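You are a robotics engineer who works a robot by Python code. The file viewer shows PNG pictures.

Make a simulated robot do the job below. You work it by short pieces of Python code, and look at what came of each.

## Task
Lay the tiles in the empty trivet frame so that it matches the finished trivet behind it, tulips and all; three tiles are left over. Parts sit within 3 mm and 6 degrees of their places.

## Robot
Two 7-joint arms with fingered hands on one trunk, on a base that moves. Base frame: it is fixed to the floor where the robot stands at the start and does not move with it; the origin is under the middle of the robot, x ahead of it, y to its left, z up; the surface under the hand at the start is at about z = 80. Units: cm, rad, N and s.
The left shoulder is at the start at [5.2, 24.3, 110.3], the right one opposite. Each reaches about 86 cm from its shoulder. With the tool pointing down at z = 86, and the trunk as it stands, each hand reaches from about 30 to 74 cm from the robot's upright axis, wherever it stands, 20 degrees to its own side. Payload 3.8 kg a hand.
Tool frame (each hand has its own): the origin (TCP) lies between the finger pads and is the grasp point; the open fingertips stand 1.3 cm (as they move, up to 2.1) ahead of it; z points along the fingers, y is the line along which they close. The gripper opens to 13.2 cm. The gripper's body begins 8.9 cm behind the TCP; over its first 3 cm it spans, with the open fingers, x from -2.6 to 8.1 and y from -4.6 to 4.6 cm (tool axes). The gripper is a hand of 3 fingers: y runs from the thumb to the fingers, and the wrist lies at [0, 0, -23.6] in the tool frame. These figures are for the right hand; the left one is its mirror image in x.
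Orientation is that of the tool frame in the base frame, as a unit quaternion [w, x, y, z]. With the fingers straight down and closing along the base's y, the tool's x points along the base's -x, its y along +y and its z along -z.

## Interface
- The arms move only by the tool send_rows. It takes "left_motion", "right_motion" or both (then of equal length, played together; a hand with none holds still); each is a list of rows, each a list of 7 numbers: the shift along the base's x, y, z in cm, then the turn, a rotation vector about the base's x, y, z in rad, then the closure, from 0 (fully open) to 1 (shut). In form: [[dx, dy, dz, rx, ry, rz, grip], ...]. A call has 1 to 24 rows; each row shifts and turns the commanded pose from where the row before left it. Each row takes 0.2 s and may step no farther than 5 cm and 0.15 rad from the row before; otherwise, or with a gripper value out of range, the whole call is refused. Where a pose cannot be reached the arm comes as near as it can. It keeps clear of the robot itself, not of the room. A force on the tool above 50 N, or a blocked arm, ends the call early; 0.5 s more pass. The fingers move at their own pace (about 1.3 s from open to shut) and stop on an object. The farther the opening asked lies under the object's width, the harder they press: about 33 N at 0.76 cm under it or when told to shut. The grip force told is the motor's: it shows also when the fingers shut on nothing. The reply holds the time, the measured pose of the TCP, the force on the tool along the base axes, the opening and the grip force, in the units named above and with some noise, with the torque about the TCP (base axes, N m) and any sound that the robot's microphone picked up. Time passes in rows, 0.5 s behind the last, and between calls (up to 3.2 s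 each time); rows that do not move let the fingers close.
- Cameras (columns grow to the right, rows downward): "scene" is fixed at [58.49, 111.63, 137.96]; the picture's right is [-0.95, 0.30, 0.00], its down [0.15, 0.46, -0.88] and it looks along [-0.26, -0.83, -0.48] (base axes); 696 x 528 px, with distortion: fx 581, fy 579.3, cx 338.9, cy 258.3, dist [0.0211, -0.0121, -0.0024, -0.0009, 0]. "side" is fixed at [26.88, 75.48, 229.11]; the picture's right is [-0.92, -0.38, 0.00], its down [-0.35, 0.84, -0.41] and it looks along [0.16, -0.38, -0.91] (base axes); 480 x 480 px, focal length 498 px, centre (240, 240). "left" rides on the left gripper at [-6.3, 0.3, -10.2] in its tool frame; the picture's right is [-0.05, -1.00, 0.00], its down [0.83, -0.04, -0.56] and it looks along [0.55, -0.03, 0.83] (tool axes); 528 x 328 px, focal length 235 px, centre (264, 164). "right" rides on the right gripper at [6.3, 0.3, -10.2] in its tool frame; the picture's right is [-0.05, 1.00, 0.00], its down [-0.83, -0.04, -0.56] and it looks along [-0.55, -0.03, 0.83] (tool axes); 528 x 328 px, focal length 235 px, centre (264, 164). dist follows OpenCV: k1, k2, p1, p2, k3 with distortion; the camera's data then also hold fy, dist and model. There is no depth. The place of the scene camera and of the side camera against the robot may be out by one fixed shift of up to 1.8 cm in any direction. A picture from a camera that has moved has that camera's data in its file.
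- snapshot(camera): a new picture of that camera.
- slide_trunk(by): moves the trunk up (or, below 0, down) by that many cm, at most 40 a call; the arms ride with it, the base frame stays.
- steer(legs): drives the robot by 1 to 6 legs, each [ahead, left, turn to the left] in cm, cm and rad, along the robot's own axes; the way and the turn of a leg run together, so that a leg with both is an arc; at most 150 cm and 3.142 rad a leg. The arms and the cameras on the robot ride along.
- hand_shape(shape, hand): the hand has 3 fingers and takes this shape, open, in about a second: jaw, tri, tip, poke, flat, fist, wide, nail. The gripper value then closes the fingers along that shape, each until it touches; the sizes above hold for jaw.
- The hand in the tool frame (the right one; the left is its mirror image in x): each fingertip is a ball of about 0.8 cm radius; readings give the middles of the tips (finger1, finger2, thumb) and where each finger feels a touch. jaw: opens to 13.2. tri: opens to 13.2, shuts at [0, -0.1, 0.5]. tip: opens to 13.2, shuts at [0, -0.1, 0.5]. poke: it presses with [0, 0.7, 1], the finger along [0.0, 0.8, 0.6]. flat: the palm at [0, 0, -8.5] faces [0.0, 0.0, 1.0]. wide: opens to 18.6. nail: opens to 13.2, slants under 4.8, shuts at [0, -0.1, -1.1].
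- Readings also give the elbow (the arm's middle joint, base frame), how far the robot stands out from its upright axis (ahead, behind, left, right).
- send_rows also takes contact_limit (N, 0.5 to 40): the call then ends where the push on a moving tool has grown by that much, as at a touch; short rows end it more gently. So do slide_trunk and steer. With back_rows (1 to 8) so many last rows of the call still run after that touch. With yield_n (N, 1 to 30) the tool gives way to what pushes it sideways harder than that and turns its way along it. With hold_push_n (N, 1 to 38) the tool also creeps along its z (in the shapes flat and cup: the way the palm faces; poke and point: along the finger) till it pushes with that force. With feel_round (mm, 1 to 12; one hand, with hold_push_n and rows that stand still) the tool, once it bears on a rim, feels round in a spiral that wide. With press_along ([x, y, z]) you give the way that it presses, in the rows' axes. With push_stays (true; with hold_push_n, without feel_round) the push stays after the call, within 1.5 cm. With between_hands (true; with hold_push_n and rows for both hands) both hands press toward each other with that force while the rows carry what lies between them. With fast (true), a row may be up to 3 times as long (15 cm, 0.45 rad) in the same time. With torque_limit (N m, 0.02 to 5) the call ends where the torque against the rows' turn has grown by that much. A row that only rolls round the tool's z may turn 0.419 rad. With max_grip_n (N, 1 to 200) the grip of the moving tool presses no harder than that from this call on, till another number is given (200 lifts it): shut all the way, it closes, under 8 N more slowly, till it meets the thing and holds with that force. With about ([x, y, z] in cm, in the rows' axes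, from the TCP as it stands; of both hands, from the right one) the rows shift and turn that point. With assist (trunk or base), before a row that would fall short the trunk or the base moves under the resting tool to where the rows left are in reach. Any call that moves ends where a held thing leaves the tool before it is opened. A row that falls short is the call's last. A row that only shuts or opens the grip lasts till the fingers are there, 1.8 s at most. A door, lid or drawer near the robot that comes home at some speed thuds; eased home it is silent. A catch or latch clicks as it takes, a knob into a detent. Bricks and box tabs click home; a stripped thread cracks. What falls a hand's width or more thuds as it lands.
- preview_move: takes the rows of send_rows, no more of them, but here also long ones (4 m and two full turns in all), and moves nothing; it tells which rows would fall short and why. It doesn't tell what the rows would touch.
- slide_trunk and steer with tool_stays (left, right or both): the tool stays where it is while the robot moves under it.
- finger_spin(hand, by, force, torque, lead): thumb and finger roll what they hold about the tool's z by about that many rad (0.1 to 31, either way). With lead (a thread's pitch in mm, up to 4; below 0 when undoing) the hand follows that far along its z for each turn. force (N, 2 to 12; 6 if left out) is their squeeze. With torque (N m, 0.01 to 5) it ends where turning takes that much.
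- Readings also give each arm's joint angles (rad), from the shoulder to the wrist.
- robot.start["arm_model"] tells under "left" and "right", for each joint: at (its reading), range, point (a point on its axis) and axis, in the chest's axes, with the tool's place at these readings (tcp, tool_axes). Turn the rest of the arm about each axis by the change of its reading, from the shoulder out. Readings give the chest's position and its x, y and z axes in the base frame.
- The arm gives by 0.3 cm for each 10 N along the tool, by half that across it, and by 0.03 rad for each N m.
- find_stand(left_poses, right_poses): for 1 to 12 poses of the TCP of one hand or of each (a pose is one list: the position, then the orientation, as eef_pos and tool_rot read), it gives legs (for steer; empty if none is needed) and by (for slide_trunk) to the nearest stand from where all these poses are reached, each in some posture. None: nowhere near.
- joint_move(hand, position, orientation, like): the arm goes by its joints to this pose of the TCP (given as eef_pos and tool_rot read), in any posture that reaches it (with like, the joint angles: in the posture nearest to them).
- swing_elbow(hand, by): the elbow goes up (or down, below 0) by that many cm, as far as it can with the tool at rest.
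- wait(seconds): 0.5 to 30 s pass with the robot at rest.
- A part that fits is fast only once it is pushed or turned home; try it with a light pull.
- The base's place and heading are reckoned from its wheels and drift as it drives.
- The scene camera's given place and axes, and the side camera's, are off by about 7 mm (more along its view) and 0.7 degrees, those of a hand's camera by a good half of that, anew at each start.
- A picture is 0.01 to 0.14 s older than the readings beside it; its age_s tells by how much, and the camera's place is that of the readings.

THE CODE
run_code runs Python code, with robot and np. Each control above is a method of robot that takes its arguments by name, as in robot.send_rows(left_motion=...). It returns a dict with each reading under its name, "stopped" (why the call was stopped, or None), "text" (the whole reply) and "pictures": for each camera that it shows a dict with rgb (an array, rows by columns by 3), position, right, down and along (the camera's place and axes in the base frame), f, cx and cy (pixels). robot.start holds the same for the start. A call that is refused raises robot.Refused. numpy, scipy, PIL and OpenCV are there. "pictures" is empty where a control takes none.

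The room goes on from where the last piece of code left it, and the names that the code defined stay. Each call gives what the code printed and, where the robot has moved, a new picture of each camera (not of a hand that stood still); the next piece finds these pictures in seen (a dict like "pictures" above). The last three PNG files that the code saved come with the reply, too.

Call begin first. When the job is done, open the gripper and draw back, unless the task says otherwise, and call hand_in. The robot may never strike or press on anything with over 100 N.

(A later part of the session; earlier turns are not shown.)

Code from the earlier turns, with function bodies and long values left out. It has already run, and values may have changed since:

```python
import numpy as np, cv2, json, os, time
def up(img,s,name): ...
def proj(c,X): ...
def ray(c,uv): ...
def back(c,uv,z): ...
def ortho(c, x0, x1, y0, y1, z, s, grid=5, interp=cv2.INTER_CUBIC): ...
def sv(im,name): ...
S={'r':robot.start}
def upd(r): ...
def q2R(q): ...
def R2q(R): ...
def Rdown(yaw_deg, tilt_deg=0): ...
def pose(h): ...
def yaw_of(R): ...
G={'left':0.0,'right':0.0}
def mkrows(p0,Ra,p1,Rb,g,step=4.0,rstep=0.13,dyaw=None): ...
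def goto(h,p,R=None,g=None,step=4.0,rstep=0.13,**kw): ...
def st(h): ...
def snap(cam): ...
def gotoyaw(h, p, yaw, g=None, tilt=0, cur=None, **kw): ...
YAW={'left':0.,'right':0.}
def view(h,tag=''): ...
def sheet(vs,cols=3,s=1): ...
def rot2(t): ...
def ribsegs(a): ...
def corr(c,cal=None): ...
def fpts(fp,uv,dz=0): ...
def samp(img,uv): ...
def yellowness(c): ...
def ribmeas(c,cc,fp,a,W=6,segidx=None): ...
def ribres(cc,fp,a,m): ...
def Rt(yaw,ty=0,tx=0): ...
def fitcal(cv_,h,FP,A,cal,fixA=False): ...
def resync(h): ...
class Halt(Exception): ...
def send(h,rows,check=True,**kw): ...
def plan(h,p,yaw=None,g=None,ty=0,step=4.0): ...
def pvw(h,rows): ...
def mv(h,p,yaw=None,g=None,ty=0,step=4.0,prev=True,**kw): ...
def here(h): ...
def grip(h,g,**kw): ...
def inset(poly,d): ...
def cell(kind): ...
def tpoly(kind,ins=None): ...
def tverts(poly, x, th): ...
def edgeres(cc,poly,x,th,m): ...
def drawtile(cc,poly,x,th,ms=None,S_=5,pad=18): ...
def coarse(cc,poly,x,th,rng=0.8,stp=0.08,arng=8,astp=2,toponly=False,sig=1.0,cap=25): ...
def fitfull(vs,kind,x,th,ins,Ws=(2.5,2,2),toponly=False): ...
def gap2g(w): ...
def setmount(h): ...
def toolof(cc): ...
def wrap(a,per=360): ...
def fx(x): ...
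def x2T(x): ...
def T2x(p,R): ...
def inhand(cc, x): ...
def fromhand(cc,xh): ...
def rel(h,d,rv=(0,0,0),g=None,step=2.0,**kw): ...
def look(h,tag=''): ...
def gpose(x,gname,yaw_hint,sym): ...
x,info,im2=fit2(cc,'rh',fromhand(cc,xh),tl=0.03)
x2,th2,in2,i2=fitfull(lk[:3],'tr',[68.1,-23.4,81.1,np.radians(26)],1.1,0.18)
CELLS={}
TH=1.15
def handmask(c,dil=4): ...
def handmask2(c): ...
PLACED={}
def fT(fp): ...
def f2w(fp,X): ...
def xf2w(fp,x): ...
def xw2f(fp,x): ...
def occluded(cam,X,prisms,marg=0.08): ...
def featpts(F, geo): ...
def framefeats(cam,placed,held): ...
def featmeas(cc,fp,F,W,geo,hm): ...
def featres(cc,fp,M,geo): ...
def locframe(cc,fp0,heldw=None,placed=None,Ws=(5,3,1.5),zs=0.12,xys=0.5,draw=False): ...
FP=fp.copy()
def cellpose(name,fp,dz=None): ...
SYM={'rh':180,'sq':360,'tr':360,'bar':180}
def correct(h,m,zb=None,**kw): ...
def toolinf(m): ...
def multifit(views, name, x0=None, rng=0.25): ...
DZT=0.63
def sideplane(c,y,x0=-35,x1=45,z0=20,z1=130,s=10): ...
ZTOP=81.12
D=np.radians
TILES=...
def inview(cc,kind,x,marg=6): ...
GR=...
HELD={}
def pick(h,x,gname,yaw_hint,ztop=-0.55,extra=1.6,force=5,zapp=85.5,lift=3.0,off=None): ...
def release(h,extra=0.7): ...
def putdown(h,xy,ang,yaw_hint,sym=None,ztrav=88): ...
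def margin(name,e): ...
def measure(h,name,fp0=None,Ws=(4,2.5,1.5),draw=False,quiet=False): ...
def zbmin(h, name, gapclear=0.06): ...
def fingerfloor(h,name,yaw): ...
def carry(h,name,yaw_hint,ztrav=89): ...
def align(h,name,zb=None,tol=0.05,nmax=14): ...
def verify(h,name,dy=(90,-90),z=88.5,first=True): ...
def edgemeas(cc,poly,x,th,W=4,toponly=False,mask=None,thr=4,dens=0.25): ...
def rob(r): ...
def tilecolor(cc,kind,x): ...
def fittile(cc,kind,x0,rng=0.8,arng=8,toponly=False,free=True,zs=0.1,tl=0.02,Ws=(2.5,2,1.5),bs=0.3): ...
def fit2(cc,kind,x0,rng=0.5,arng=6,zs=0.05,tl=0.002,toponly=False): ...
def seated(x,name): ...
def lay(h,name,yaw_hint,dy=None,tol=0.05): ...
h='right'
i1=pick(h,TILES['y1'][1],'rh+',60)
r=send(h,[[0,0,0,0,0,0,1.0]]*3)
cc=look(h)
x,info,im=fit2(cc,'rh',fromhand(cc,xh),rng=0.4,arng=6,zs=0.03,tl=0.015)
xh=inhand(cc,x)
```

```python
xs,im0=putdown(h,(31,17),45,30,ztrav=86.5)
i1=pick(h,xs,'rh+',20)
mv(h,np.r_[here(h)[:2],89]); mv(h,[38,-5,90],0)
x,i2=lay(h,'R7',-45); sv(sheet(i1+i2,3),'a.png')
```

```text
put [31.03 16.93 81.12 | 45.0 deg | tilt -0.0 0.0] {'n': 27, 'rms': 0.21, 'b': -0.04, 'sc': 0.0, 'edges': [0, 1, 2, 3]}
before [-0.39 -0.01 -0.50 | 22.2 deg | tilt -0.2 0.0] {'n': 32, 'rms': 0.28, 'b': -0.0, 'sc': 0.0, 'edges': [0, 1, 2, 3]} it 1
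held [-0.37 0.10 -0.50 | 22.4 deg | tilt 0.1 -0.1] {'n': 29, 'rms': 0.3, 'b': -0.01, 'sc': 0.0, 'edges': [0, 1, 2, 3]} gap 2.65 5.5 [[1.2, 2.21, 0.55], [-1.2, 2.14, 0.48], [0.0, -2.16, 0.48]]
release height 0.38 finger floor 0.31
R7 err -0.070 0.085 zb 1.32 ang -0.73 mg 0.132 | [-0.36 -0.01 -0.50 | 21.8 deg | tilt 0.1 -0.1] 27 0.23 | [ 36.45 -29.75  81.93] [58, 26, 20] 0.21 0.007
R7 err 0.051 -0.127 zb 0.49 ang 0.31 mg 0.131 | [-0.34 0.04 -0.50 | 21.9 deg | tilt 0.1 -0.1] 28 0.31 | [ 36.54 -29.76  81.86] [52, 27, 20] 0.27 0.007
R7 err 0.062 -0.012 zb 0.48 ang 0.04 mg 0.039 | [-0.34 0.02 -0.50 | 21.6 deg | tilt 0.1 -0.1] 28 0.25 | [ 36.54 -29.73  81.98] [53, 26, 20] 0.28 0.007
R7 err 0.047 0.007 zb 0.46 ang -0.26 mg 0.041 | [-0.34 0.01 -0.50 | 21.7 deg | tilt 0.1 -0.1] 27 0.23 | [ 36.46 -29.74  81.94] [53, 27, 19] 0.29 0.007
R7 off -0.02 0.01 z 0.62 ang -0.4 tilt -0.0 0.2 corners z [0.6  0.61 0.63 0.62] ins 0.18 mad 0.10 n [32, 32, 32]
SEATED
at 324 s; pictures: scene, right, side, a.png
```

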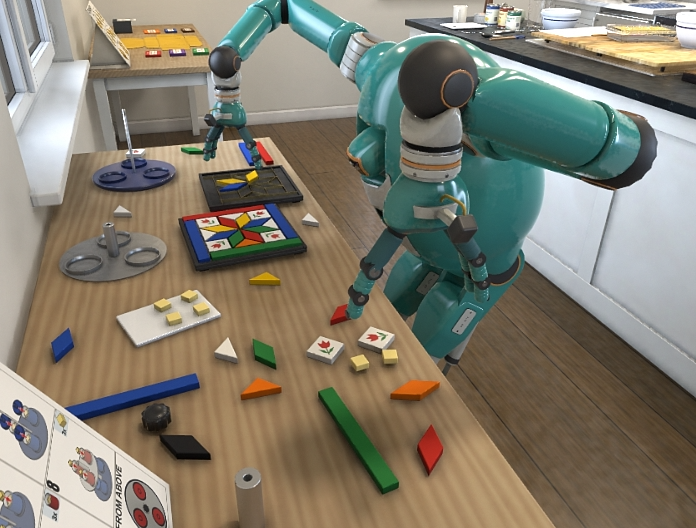

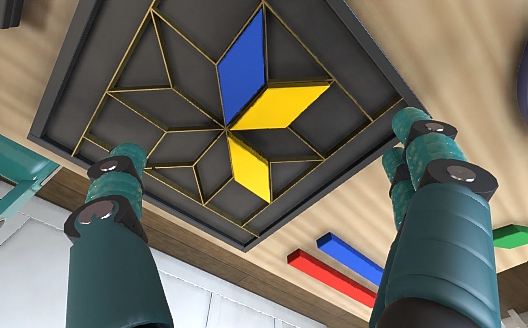

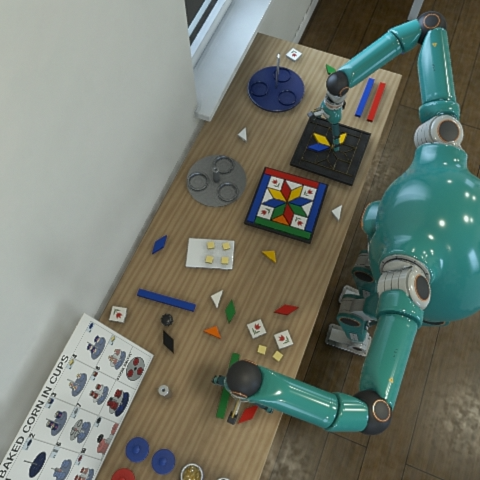

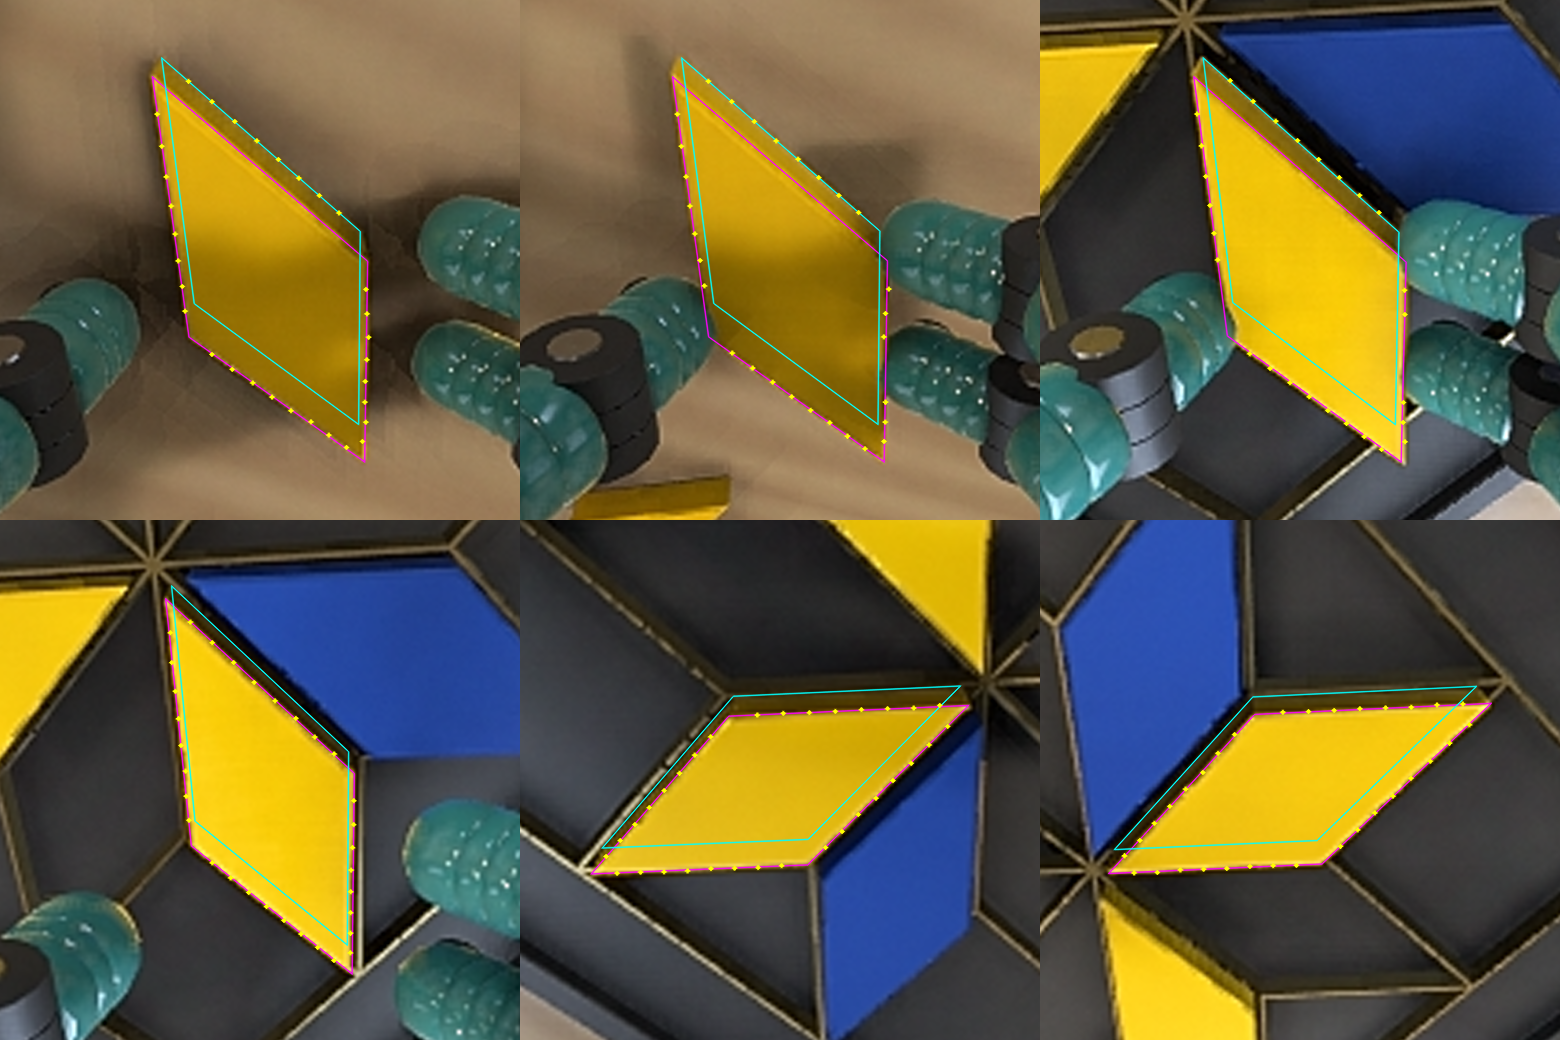

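```python
mv('right',[38,-32,95],0)
h='left'; st(h); mv(h,[40,40,104],0); st(h)
r=upd(robot.joint_move(hand=h,position=[40,36,104],orientation=R2q(Rt(0)),like=[1.5,1.7,0.8,2.05,-1.9,1.7,-0.8])); resync(h); st(h); YAW[h]=0
STG={}
mv(h,[32,32,92],10)
i1=pick(h,TILES['r1'][1],'rh+',10,ztop=-0.4)
STG['r1'],im=putdown(h,(29.5,14),22.5,0); st(h)
sv(sheet(i1+[im],3),'a.png')
```

```text
left pos [ 31.69  61.77 103.16] yaw 89.9 z [ 0.001 -0.001 -1.   ] gap 13.2 gf 0.0 F [0.2, 0.8, -0.5] q [-0.497, 1.627, 1.239, 1.506, -1.463, 1.941, -0.098] elb [4.51, 56.25, 115.64] base [0.23, -0.2, -0.003]
left pos [ 39.84  39.7  103.97] yaw -0.1 z [-0.002  0.002 -1.   ] gap 13.2 gf 0.2 F [-0.8, 1.6, 0.2] q [-0.417, 1.998, 1.096, 1.838, -1.159, 1.695, -1.019] elb [13.61, 52.69, 122.78] base [0.23, -0.2, -0.003]
left pos [ 39.95  36.02 104.08] yaw -0.0 z [-0.002  0.    -1.   ] gap 13.2 gf 0.0 F [0.3, -0.1, 0.5] q [0.079, 2.15, 0.529, 1.902, -1.011, 1.532, -0.986] elb [13.78, 50.38, 127.21] base [0.23, -0.2, -0.003]
before [-0.41 -0.14 -0.35 | 22.5 deg | tilt -0.1 -0.1] {'n': 32, 'rms': 0.21, 'b': 0.17, 'sc': 0.0, 'edges': [0, 1, 2, 3]} it 2
held [-0.38 0.09 -0.33 | 23.1 deg | tilt -0.4 0.1] {'n': 27, 'rms': 0.08, 'b': 0.24, 'sc': 0.0, 'edges': [0, 1, 2, 3]} gap 2.8 5.3 [[-1.25, 2.33, 0.54], [1.12, 2.32, 0.47], [-0.03, -2.04, 0.41]]
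Traceback (most recent call last):
  File "code39", line 8, in <module>
    STG['r1'],im=putdown(h,(29.5,14),22.5,0); st(h)
                 ~~~~~~~^^^^^^^^^^^^^^^^^^^^
  File "code30", line 33, in putdown
    mv(h,np.r_[here(h)[:2],max(ztrav,here(h)[2])]); mv(h,[*p,here(h)[2]],yaw); zz=ZTOP-xh[2]
                                                    ~~^^^^^^^^^^^^^^^^^^^^^^^
  File "code12", line 44, in mv
    if 'every row is in reach' not in t: raise Halt('preview: '+t)
                                         ^^^^^^^^^^^^^^^^^^^^^^^^^
Halt: preview: left hand would fall short: row 5 (row 5: joint 2 at its end (1 is at the shoulder); short by 0.5 cm and 0.0 rad; another posture of the arm reaches the last pose; with assist the robot looks for a place from which the rows are in reach)
left fingertips at the last pose, as now bent (base frame): [[31.2, 16.3, 87.5], [28.8, 16.3, 87.5], [29.9, 11.9, 87.5]]
at 344 s; pictures: scene, right, left, side
```

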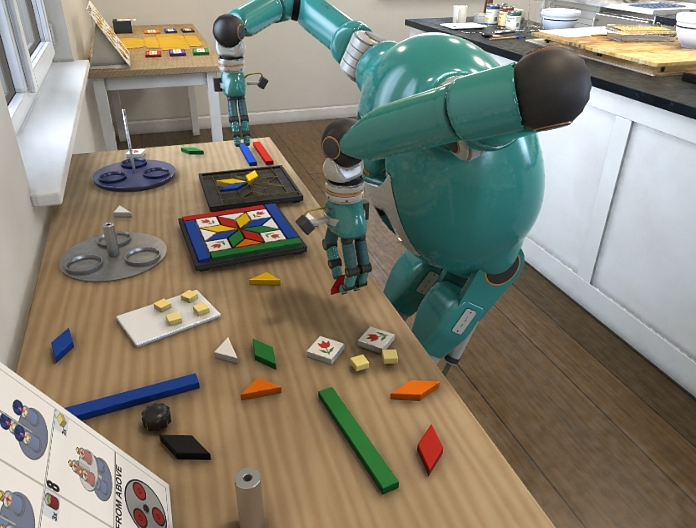

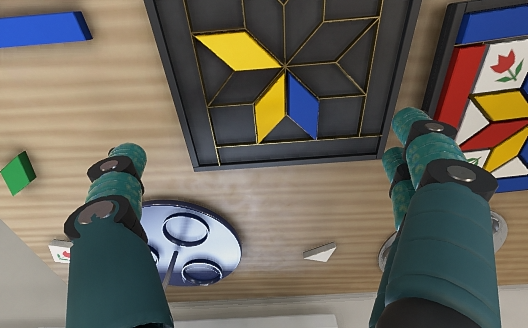

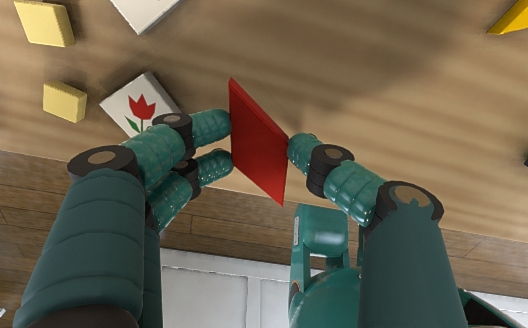

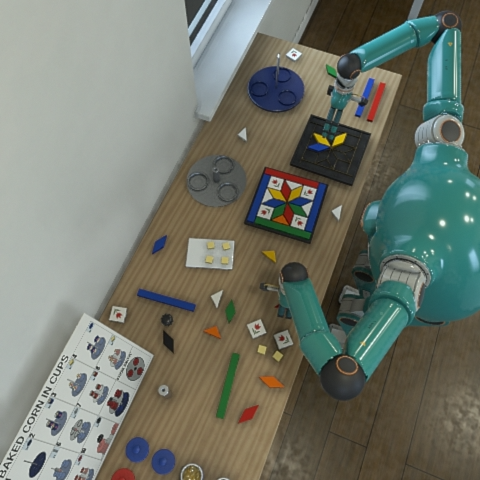

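```python
STG['r1'],im=putdown(h,(29.5,22.5),22.5,0); st(h)
mv(h,[32,26,95]); mv(h,[42,34,104],0); st(h)
r=upd(robot.joint_move(hand=h,position=[42,30,104],orientation=R2q(Rt(0)),like=[1.7,1.55,-0.85,2.0,-1.25,1.75,-0.8])); resync(h); st(h); YAW[h]=0
print([l for l in r['text'].split('\n') if 'allow' in l])
```

```text
put [29.60 22.38 81.13 | 22.3 deg | tilt -0.0 0.0] {'n': 28, 'rms': 0.24, 'b': 0.13, 'sc': 0.0, 'edges': [0, 1, 2, 3]}
left pos [29.79 22.53 85.38] yaw -0.6 z [ 0.     0.004 -1.   ] gap 4.28 gf 0.1 F [0.5, -0.5, 0.1] q [-0.609, 2.37, 0.866, 2.477, -1.497, 0.979, -0.182] elb [22.63, 46.14, 125.3] base [0.23, -0.2, -0.003]
left pos [ 42.09  34.25 104.09] yaw -0.1 z [ 0.  0. -1.] gap 4.28 gf 0.0 F [0.6, -1.0, -0.5] q [-0.295, 2.175, 0.937, 1.824, -1.052, 1.573, -0.939] elb [16.68, 49.58, 126.23] base [0.23, -0.2, -0.003]
left pos [ 42.11  30.04 103.91] yaw 0.1 z [ 0.002  0.    -1.   ] gap 4.28 gf 0.2 F [-0.1, 0.8, -0.3] q [1.845, 1.597, -1.023, 2.007, -1.208, 1.775, -0.658] elb [22.17, 51.26, 120.35] base [0.23, -0.2, -0.003]
[]
at 359 s; pictures: scene, left, side
```

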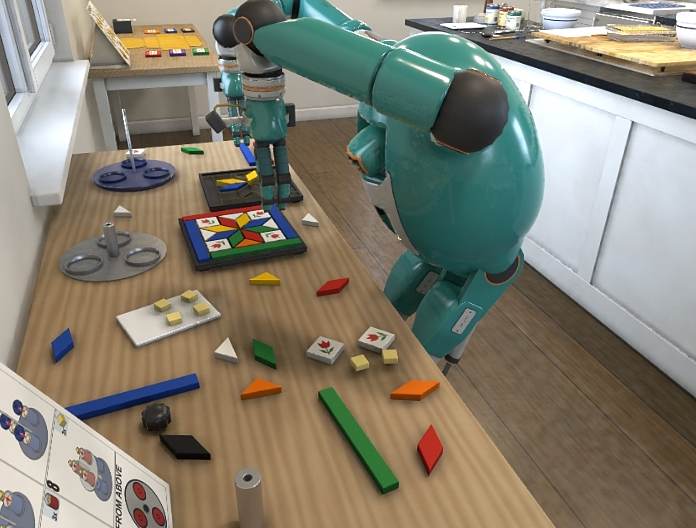

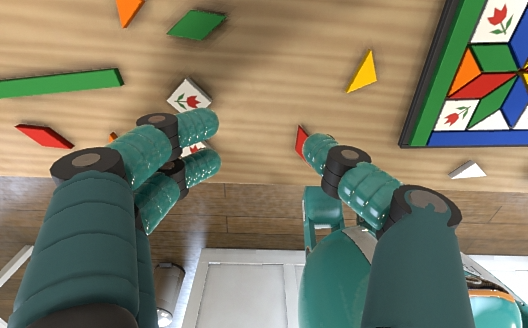

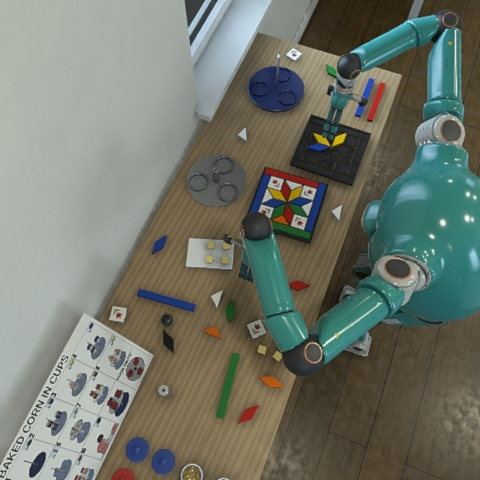

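```python
mv(h,[45,38,92],60)
i1=pick(h,TILES['g1'][1],'rh+',84,ztop=-0.4,extra=1.3)
STG['g1'],im=putdown(h,(30,14),22.5,0); st(h)
mv(h,np.r_[here(h)[:2],90]); mv(h,[33,40,91],20); mv(h,[30,63,90],40)
i2=pick(h,[29.5,63.5,ZTOP,D(62)],'rh+',40,ztop=-0.4)
mv(h,np.r_[here(h)[:2],89]); mv(h,[34,45,89]); 
STG['r2'],im2=putdown(h,(39.5,24.5),45,20); st(h)
mv(h,np.r_[here(h)[:2],92]); mv(h,[34,58,102],0); st(h)
sv(sheet(i1+[im]+i2+[im2],3),'a.png')
```

```text
before [-0.35 -0.06 -0.44 | -157.5 deg | tilt -0.1 0.2] {'n': 32, 'rms': 0.33, 'b': 0.27, 'sc': 0.0, 'edges': [0, 1, 2, 3]} it 3
held [-0.32 0.02 -0.42 | -158.0 deg | tilt -0.4 0.5] {'n': 26, 'rms': 0.11, 'b': 0.38, 'sc': 0.0, 'edges': [0, 1, 2, 3]} gap 2.69 5.0 [[-1.22, 2.19, 0.42], [1.27, 2.24, 0.49], [0.02, -2.21, 0.44]]
put [29.98 13.89 81.13 | -158.0 deg | tilt -0.0 0.0] {'n': 32, 'rms': 0.23, 'b': 0.08, 'sc': 0.0, 'edges': [0, 1, 2, 3]}
left pos [30.43 14.02 85.58] yaw 0.6 z [ 0.  0. -1.] gap 4.28 gf 0.0 F [0.4, -0.4, 0.0] q [1.531, 1.094, -1.105, 2.51, -1.667, 1.621, 0.183] elb [32.78, 43.81, 108.29] base [0.23, -0.2, -0.003]
Traceback (most recent call last):
  File "code41", line 5, in <module>
    mv(h,np.r_[here(h)[:2],90]); mv(h,[33,40,91],20); mv(h,[30,63,90],40)
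                                 ~~^^^^^^^^^^^^^^^^^
  File "code12", line 44, in mv
    if 'every row is in reach' not in t: raise Halt('preview: '+t)
                                         ^^^^^^^^^^^^^^^^^^^^^^^^^
Halt: preview: left hand would fall short: row 1, 2, 3 (row 1: joint 4, 6 at its end (1 is at the shoulder); short by 1.3 cm and 0.017 rad; another posture of the arm reaches the last pose; with assist the robot looks for a place from which the rows are in reach)
left fingertips at the last pose, as now bent (base frame): [[33.1, 43.2, 90.6], [30.9, 42.4, 90.6], [34.0, 37.2, 90.7]]
at 382 s; pictures: scene, left, side
```

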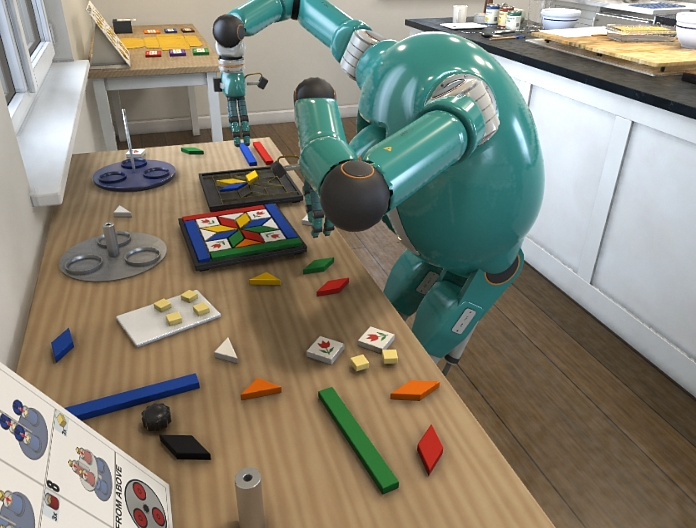

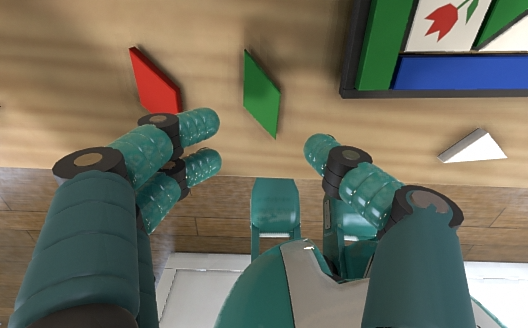

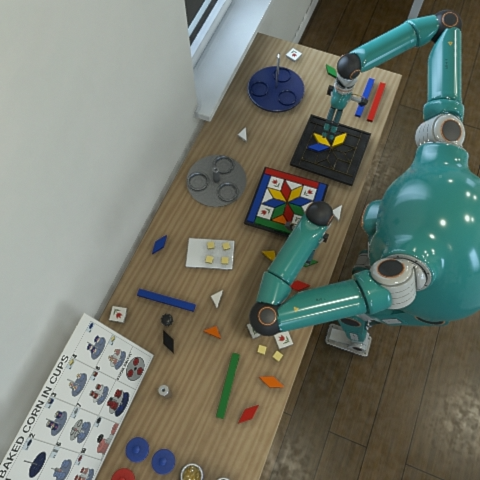

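```python
mv(h,[40,18,90],0); mv(h,[42,45,91],20); st(h); mv(h,[30,63,90],40); st(h)
i2=pick(h,[29.5,63.5,ZTOP,D(62)],'rh+',40,ztop=-0.4); st(h)
mv(h,np.r_[here(h)[:2],89]); mv(h,[41,45,89]); 
STG['r2'],im2=putdown(h,(39,24.5),45,20); st(h)
mv(h,np.r_[here(h)[:2],92]); mv(h,[40,56,101],0); st(h)
sv(sheet(i2+[im2],3),'a.png')
```

```text
left pos [41.87 45.26 90.97] yaw 19.8 z [ 0.002 -0.002 -1.   ] gap 4.29 gf 0.2 F [0.4, 0.1, 0.5] q [1.025, 1.847, -0.707, 1.887, -1.349, 1.407, -0.81] elb [13.85, 54.62, 118.78] base [0.23, -0.2, -0.003]
left pos [29.85 63.16 90.27] yaw 40.0 z [ 0.006  0.002 -1.   ] gap 4.29 gf 0.0 F [-0.1, 0.0, 0.0] q [0.958, 2.265, -1.22, 1.698, -0.941, 1.031, -1.234] elb [5.72, 51.38, 127.61] base [0.23, -0.2, -0.003]
before [-0.33 -0.03 -0.45 | 22.5 deg | tilt -0.1 -0.4] {'n': 32, 'rms': 0.32, 'b': 0.17, 'sc': 0.0, 'edges': [0, 1, 2, 3]} it 2
held [-0.30 -0.02 -0.42 | 21.9 deg | tilt -0.4 -0.1] {'n': 28, 'rms': 0.09, 'b': 0.36, 'sc': 0.0, 'edges': [0, 1, 2, 3]} gap 2.7 4.4 [[-1.23, 2.11, 0.43], [1.2, 2.21, 0.49], [0.02, -2.17, 0.38]]
left pos [29.4  64.23 84.32] yaw 40.4 z [-0.005 -0.004 -1.   ] gap 2.7 gf 4.4 F [1.0, -0.2, -0.6] q [0.895, 2.157, -1.279, 1.648, -0.953, 0.916, -1.25] elb [7.95, 52.88, 124.88] base [0.23, -0.2, -0.003]
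put [39.13 24.54 81.12 | 44.1 deg | tilt -0.0 0.0] {'n': 32, 'rms': 0.16, 'b': 0.01, 'sc': 0.0, 'edges': [0, 1, 2, 3]}
left pos [39.33 24.58 85.46] yaw 22.8 z [ 0.002  0.    -1.   ] gap 4.2 gf 0.0 F [-0.1, 0.3, 1.0] q [1.251, 1.361, -0.805, 2.253, -1.637, 1.614, 0.002] elb [24.91, 50.81, 108.3] base [0.23, -0.2, -0.003]
left pos [ 40.06  55.9  101.01] yaw 0.2 z [-0.004 -0.008 -1.   ] gap 4.2 gf 0.1 F [-0.2, -0.4, -0.2] q [1.054, 2.032, -0.665, 1.555, -1.161, 1.588, -1.562] elb [10.52, 53.7, 122.62] base [0.23, -0.2, -0.003]
at 410 s; pictures: scene, left, side, a.png
```

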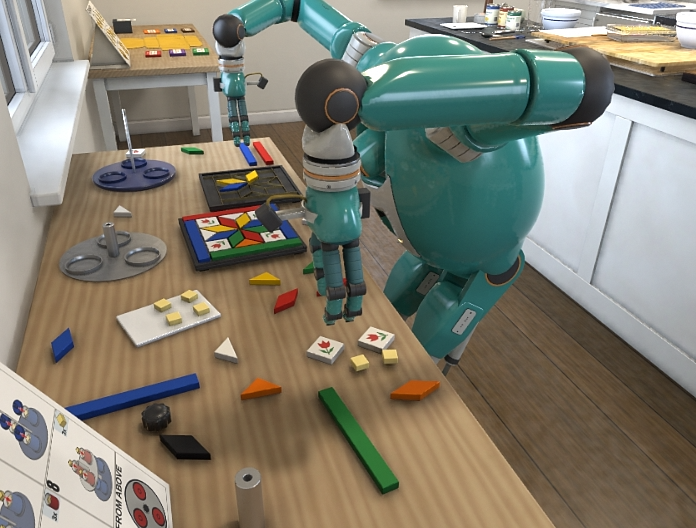

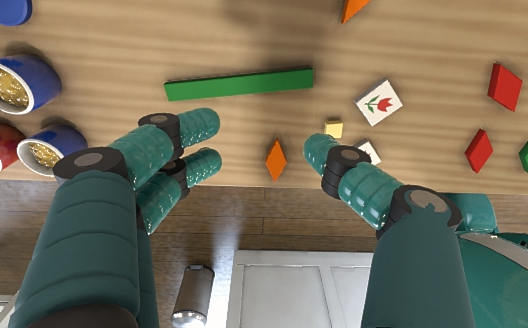

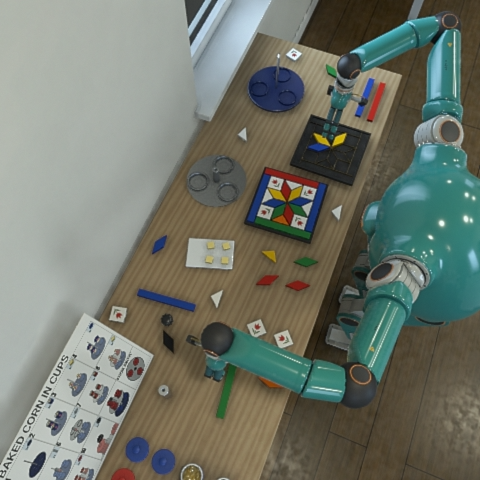

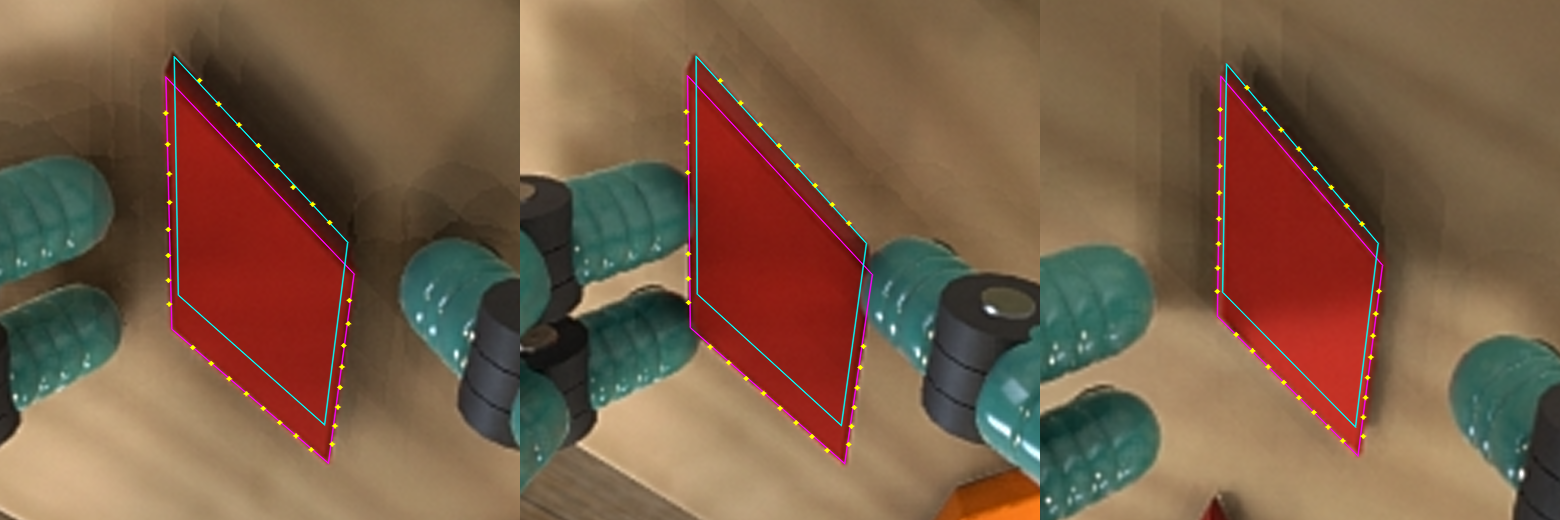

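```python
h='right'
def fetchlay(x0,gname,yaw_pick,name,yaw_lay,via=(39,-5),**kw):
    if via is not None: mv(h,[*via,91],yaw_pick)
    mv(h,[x0[0]+1,x0[1],90],yaw_pick)
    i1=pick(h,x0,gname,yaw_pick,**kw)
    mv(h,np.r_[here(h)[:2],89])
    if via is not None: mv(h,[*via,90],(YAW[h]+yaw_lay)/2)
    x,i2=lay(h,name,yaw_lay)
    if name not in PLACED: sv(sheet(i1+i2,3),'a.png'); raise Halt('not seated')
    return i1[1:]+i2[:1]+i2[-1:]
ia=fetchlay(STG['g1'],'rh+',0,'R1',45)
ib=fetchlay(STG['r1'],'rh+',0,'R6',-90)
sv(sheet(ia+ib,3),'a.png')
```

```text
before [-0.37 -0.05 -0.59 | -157.3 deg | tilt 0.2 -0.1] {'n': 32, 'rms': 0.16, 'b': 0.08, 'sc': 0.0, 'edges': [0, 1, 2, 3]} it 1
held [-0.39 0.05 -0.58 | -158.9 deg | tilt 0.1 0.2] {'n': 28, 'rms': 0.13, 'b': 0.04, 'sc': 0.0, 'edges': [0, 1, 2, 3]} gap 2.84 5.2 [[1.17, 2.23, 0.47], [-1.25, 2.08, 0.57], [-0.03, -2.25, 0.43]]
release height 0.18 finger floor 0.11
R1 err 0.182 0.128 zb 1.03 ang -1.47 mg 0.275 | [-0.37 0.01 -0.58 | -160.4 deg | tilt 0.1 0.2] 25 0.24 | [ 36.39 -29.74  81.96] [55, 27, 15] 0.3 0.01
R1 err -0.054 0.023 zb 0.41 ang 0.14 mg 0.063 | [-0.38 0.01 -0.58 | -160.3 deg | tilt 0.1 0.2] 24 0.23 | [ 36.6  -29.82  82.  ] [54, 27, 15] 0.28 0.01
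R1 err -0.058 0.024 zb 0.40 ang -0.02 mg 0.059 | [-0.38 0.01 -0.58 | -160.4 deg | tilt 0.1 0.2] 26 0.25 | [ 36.61 -29.81  81.99] [54, 27, 15] 0.28 0.01
R1 err 0.037 0.008 zb 0.36 ang -0.05 mg 0.040 | [-0.38 0.03 -0.58 | -160.5 deg | tilt 0.1 0.2] 24 0.24 | [ 36.47 -29.79  81.94] [49, 27, 16] 0.3 0.01
R1 err 0.026 -0.057 zb 0.36 ang -0.01 mg 0.058 | [-0.36 0.04 -0.58 | -160.4 deg | tilt 0.1 0.2] 24 0.24 | [ 36.46 -29.7   82.05] [53, 26, 14] 0.27 0.008
R1 err -0.079 -0.076 zb 0.36 ang -0.27 mg 0.097 | [-0.37 0.02 -0.58 | -160.6 deg | tilt 0.1 0.2] 25 0.21 | [ 36.46 -29.72  82.04] [56, 27, 13] 0.28 0.008
R1 err 0.047 0.029 zb 0.30 ang -0.27 mg 0.064 | [-0.36 0.06 -0.58 | -160.6 deg | tilt 0.1 0.2] 24 0.26 | [ 36.52 -29.65  81.95] [47, 27, 15] 0.29 0.01
R1 err 0.064 0.037 zb 0.28 ang -0.39 mg 0.089 | [-0.35 0.06 -0.58 | -160.7 deg | tilt 0.1 0.2] 24 0.25 | [ 36.46 -29.75  82.05] [48, 27, 15] 0.3 0.01
R1 err 0.066 0.040 zb 0.30 ang -0.40 mg 0.092 | [-0.35 0.06 -0.58 | -160.7 deg | tilt 0.1 0.2] 24 0.27 | [ 36.46 -29.75  82.05] [49, 27, 15] 0.34 0.01
R1 err 0.046 0.011 zb 0.28 ang -0.27 mg 0.063 | [-0.36 0.05 -0.58 | -161.0 deg | tilt 0.1 0.2] 24 0.24 | [ 36.39 -29.66  82.  ] [48, 26, 16] 0.33 0.01
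R1 err 0.030 0.009 zb 0.29 ang -0.30 mg 0.050 | [-0.36 0.04 -0.58 | -161.1 deg | tilt 0.1 0.2] 24 0.26 | [ 36.57 -29.79  81.95] [49, 27, 16] 0.31 0.01
R1 err 0.039 0.043 zb 0.26 ang 0.06 mg 0.039 | [-0.34 0.05 -0.58 | -160.9 deg | tilt 0.1 0.2] 24 0.29 | [ 36.47 -29.63  81.94] [48, 27, 16] 0.31 0.011
R1 off 0.02 -0.01 z 0.61 ang -0.6 tilt -1.3 -1.3 corners z [0.56 0.56 0.65 0.66] ins 0.19 mad 0.12 n [32, 32, 32]
SEATED
before [-0.41 -0.09 -0.51 | 22.8 deg | tilt -0.1 -0.2] {'n': 32, 'rms': 0.21, 'b': -0.01, 'sc': 0.0, 'edges': [0, 1, 2, 3]} it 2
held [-0.38 -0.01 -0.50 | 22.6 deg | tilt -0.1 0.1] {'n': 28, 'rms': 0.16, 'b': 0.12, 'sc': 0.0, 'edges': [0, 1, 2, 3]} gap 2.63 4.5 [[1.19, 2.14, 0.56], [-1.11, 2.18, 0.49], [0.0, -2.19, 0.34]]
release height 0.38 finger floor 0.31
R6 err 0.003 -0.077 zb 1.09 ang 0.06 mg 0.053 | [-0.36 -0.02 -0.50 | 22.4 deg | tilt -0.2 0.1] 25 0.25 | [ 36.52 -29.65  81.92] [47, 27, 27] 0.19 0.008
R6 err 0.064 0.134 zb 0.58 ang 0.10 mg 0.141 | [-0.37 -0.02 -0.50 | 22.5 deg | tilt -0.1 0.1] 25 0.21 | [ 36.29 -29.64  81.93] [55, 27, 18] 0.19 0.008
R6 err 0.017 0.018 zb 0.49 ang 0.15 mg 0.027 | [-0.36 -0.02 -0.50 | 22.5 deg | tilt -0.1 0.1] 25 0.21 | [ 36.49 -29.7   82.  ] [54, 27, 26] 0.24 0.008
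R6 err -0.014 -0.095 zb 0.48 ang -0.19 mg 0.089 | [-0.35 -0.01 -0.50 | 22.5 deg | tilt -0.2 0.1] 25 0.15 | [ 36.52 -29.77  82.02] [49, 28, 26] 0.24 0.008
R6 err 0.061 -0.120 zb 0.48 ang -0.24 mg 0.064 | [-0.36 -0.02 -0.50 | 22.4 deg | tilt -0.2 0.1] 25 0.15 | [ 36.42 -29.66  82.04] [49, 27, 27] 0.21 0.008
R6 err -0.070 -0.097 zb 0.48 ang -0.61 mg 0.157 | [-0.32 0.00 -0.50 | 22.1 deg | tilt -0.1 0.0] 27 0.21 | [ 36.36 -29.71  81.95] [49, 28, 22] 0.24 0.008
R6 err -0.034 0.091 zb 0.49 ang -0.82 mg 0.092 | [-0.34 -0.01 -0.50 | 21.9 deg | tilt -0.1 0.0] 27 0.24 | [ 36.58 -29.7   82.01] [55, 27, 20] 0.21 0.008
R6 err 0.008 -0.010 zb 0.47 ang -0.34 mg 0.023 | [-0.34 -0.02 -0.50 | 21.9 deg | tilt -0.1 0.0] 27 0.22 | [ 36.54 -29.66  81.93] [53, 27, 22] 0.21 0.008
R6 off 0.07 -0.13 z 0.67 ang -0.1 tilt 1.1 -2.2 corners z [0.66 0.74 0.69 0.6 ] ins 0.19 mad 0.19 n [32, 32, 32]
SEATED
at 499 s; pictures: scene, right, side, a.png
```

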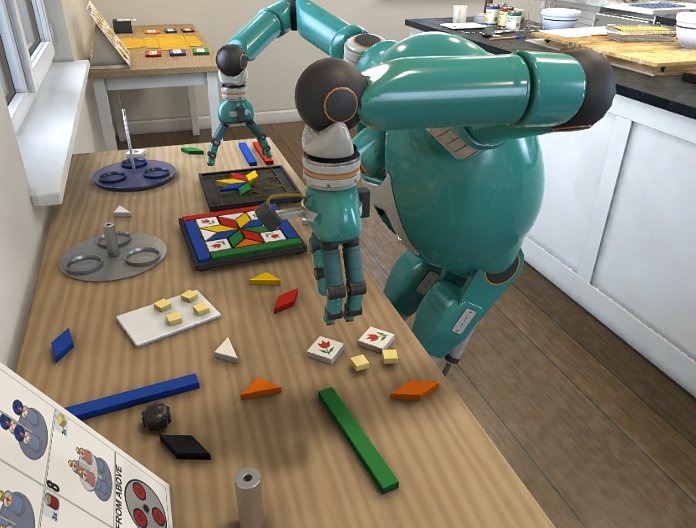

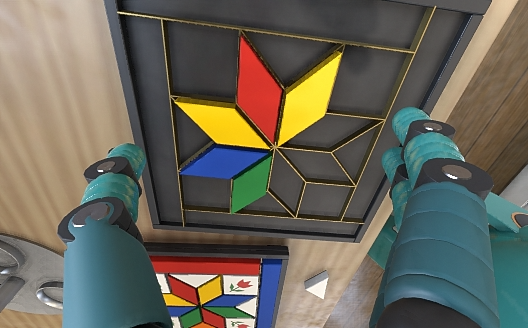

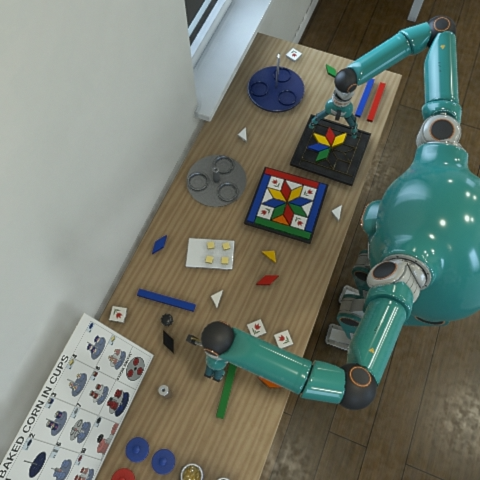

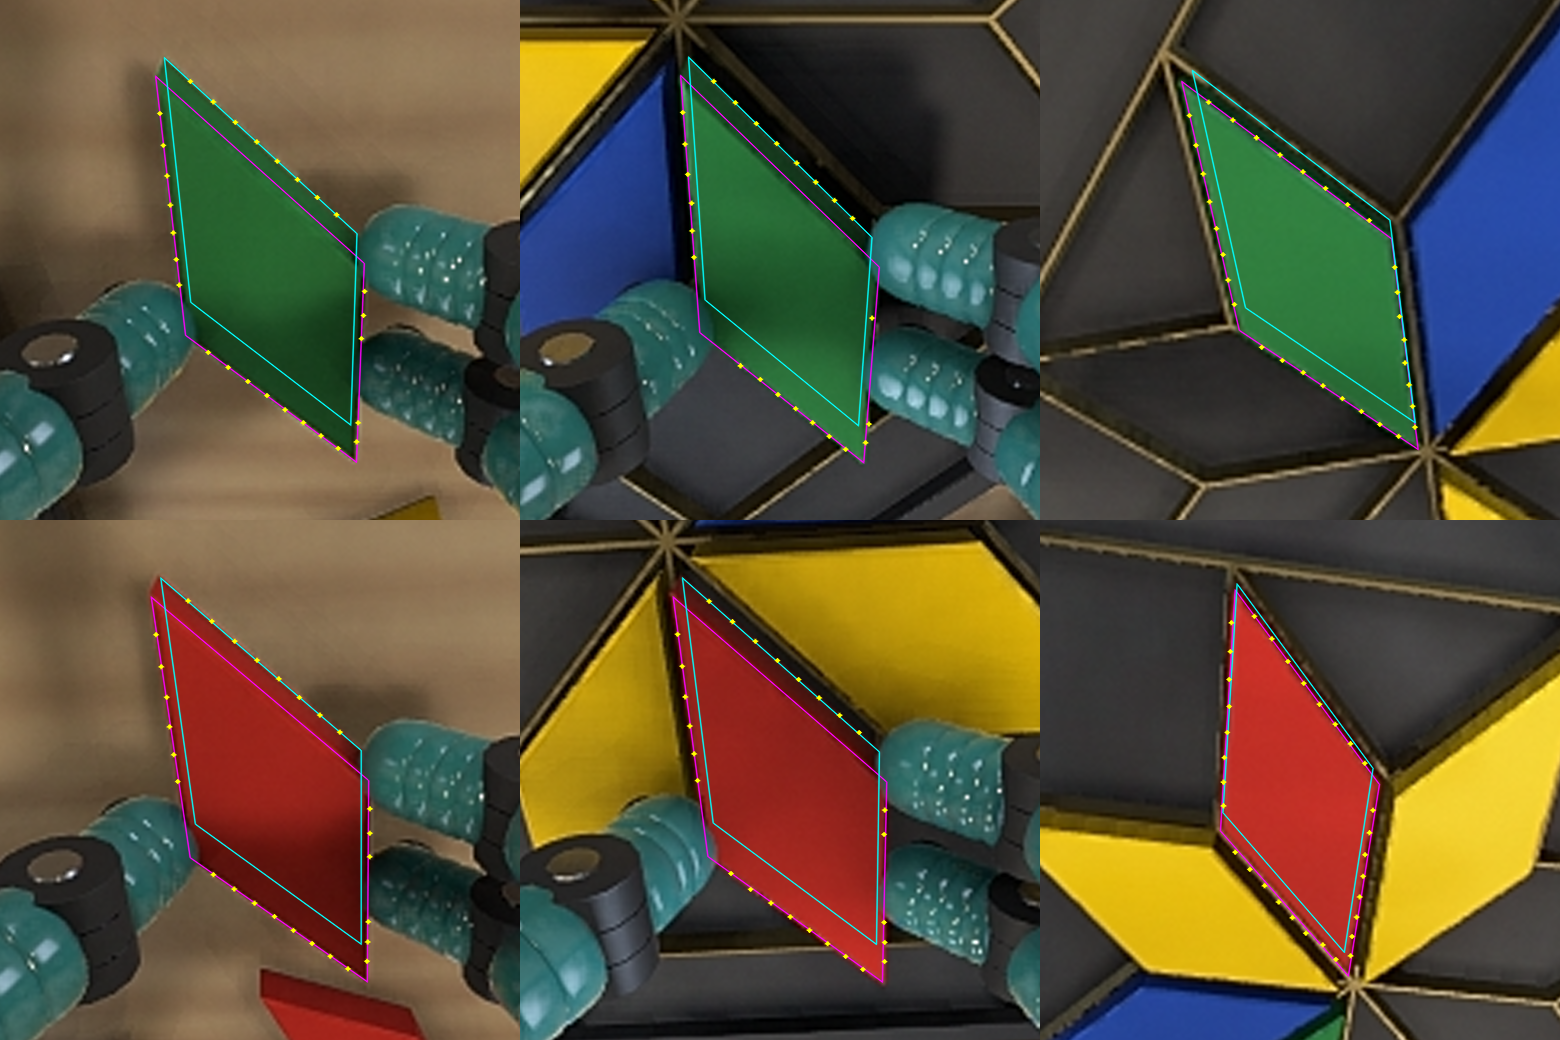

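```python
def align(h,name,zb=None,tol=0.05,nmax=16):
    zf=fingerfloor(h,name,YAW[h])+0.17; zb=max(0.17,zf+0.06) if zb is None else zb; print('release height',round(zb,2))
    U=np.zeros(4); B=[]; m=measure(h,name,Ws=(7,4,2,1.5))
    for it in range(nmax):
        if m['finfo']['mad']>0.6 or sum(m['finfo']['n'])<25 or m['info']['n']<10 or m['info']['rms']>0.9 or np.linalg.norm(m['e'][:2])>1.0: sv(m['im'],'fail.png'); raise Halt('doubtful measurement')
        e=m['e'].copy(); fz=S['r'].get(h+'_mean force',S['r'][h+'_ft_force'])[2]
        if fz>1.5: print('   touching',fz); zb=max(zb,e[2]+0.04)
        e[2]-=zb
        if it>0 and m['mg']<tol+0.002*it and -0.14<e[2]<0.12 and fz<4: return m
        B.append(e-U); b=np.mean(B[-4:] if len(B)<3 else B[1:][-4:],0); du=-b-U
        if fz>1.5: du[2]=max(du[2],0.08); B[-1][2]=-(U[2]+du[2]); B=B[-1:]
        U=U+du
        a=np.radians(du[3]); p,R=toolof(m['cc']); arm=p[:2]-m['x'][:2]; d=np.r_[rot2(FP[3])@du[:2]+rot2(a)@arm-arm,du[2]]; g=G[h]
        if it==0: rows=[[d[0],d[1],0,0,0,a,g],[0,0,d[2]/2,0,0,0,g],[0,0,d[2]/2,0,0,0,g]]
        else: rows=[[0,0,0.3,0,0,0,g],[d[0],d[1],0,0,0,a,g],[0,0,d[2]-0.3,0,0,0,g]]
        YAW[h]+=du[3]; send(h,[list(map(float,w)) for w in rows]); m=measure(h,name)
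    raise Halt('not aligned')
def carry(h,name,yaw_hint,ztrav=89):
    xh=HELD[h]['xh']; tg=cellpose(name,FP); yaw=yaw_hint+wrap(np.degrees(tg[3]-xh[3])-yaw_hint,SYM[HELD[h]['kind']]); xy=tg[:2]-rot2(np.radians(yaw))@xh[:2]
    mv(h,np.r_[here(h)[:2],max(ztrav,here(h)[2])]); mv(h,[*xy,ztrav],yaw); mv(h,[*xy,FP[2]+1.5+TH-xh[2]],yaw,step=2); return yaw
GR['rh+']=('rh',22.5,(0.40,0.03),3.03); GR['rh-']=('rh',-22.5,(-0.40,0.03),3.03)
ia=fetchlay(STG['r2'],'rh+',20,'R2',90)
mv(h,[42,-52,96],0); grip(h,0); c=look(h)
sv(sheet(ia,3),'a.png'); sv(ortho(c,20,75,-78,-40,81.1,20,5),'b.png')
```

```text
before [-0.43 -0.01 -0.59 | 22.3 deg | tilt -0.0 0.0] {'n': 32, 'rms': 0.18, 'b': -0.04, 'sc': 0.0, 'edges': [0, 1, 2, 3]} it 5
held [-0.43 -0.04 -0.59 | 22.3 deg | tilt -0.1 0.1] {'n': 28, 'rms': 0.12, 'b': 0.09, 'sc': 0.0, 'edges': [0, 1, 2, 3]} gap 2.93 5.2 [[1.16, 2.09, 0.44], [-1.16, 2.08, 0.55], [0.01, -2.32, 0.4]]
release height 0.33
R2 err 0.042 -0.029 zb 1.38 ang -0.36 mg 0.046 | [-0.45 -0.08 -0.59 | 21.8 deg | tilt -0.1 0.2] 27 0.31 | [ 36.47 -29.74  82.04] [36, 27, 29] 0.25 0.009
R2 err 0.106 0.031 zb 0.39 ang -0.01 mg 0.107 | [-0.44 -0.06 -0.59 | 22.1 deg | tilt -0.1 0.1] 26 0.25 | [ 36.47 -29.82  82.05] [40, 27, 25] 0.26 0.009
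R2 err 0.033 0.129 zb 0.40 ang -0.06 mg 0.119 | [-0.42 -0.05 -0.59 | 22.1 deg | tilt -0.1 0.1] 26 0.23 | [ 36.39 -29.74  81.93] [40, 27, 27] 0.28 0.009
R2 err -0.013 -0.062 zb 0.43 ang -0.69 mg 0.097 | [-0.47 -0.15 -0.59 | 21.4 deg | tilt -0.1 0.1] 26 0.35 | [ 36.45 -29.81  82.04] [38, 26, 26] 0.27 0.009
R2 err -0.059 -0.017 zb 0.40 ang 0.04 mg 0.062 | [-0.43 -0.10 -0.59 | 21.7 deg | tilt -0.1 0.1] 25 0.29 | [ 36.51 -29.89  82.  ] [38, 27, 25] 0.28 0.009
   touching 2.1
R2 err 0.036 -0.044 zb 0.47 ang -0.23 mg 0.038 | [-0.46 -0.13 -0.59 | 21.4 deg | tilt -0.1 0.1] 26 0.35 | [ 36.44 -29.69  82.14] [38, 26, 27] 0.24 0.009
R2 off -0.04 0.01 z 0.64 ang -0.1 tilt 0.1 1.9 corners z [0.69 0.68 0.58 0.59] ins 0.17 mad 0.17 n [32, 32, 32]
SEATED
at 544 s; pictures: scene, right, side, a.png, b.png
```

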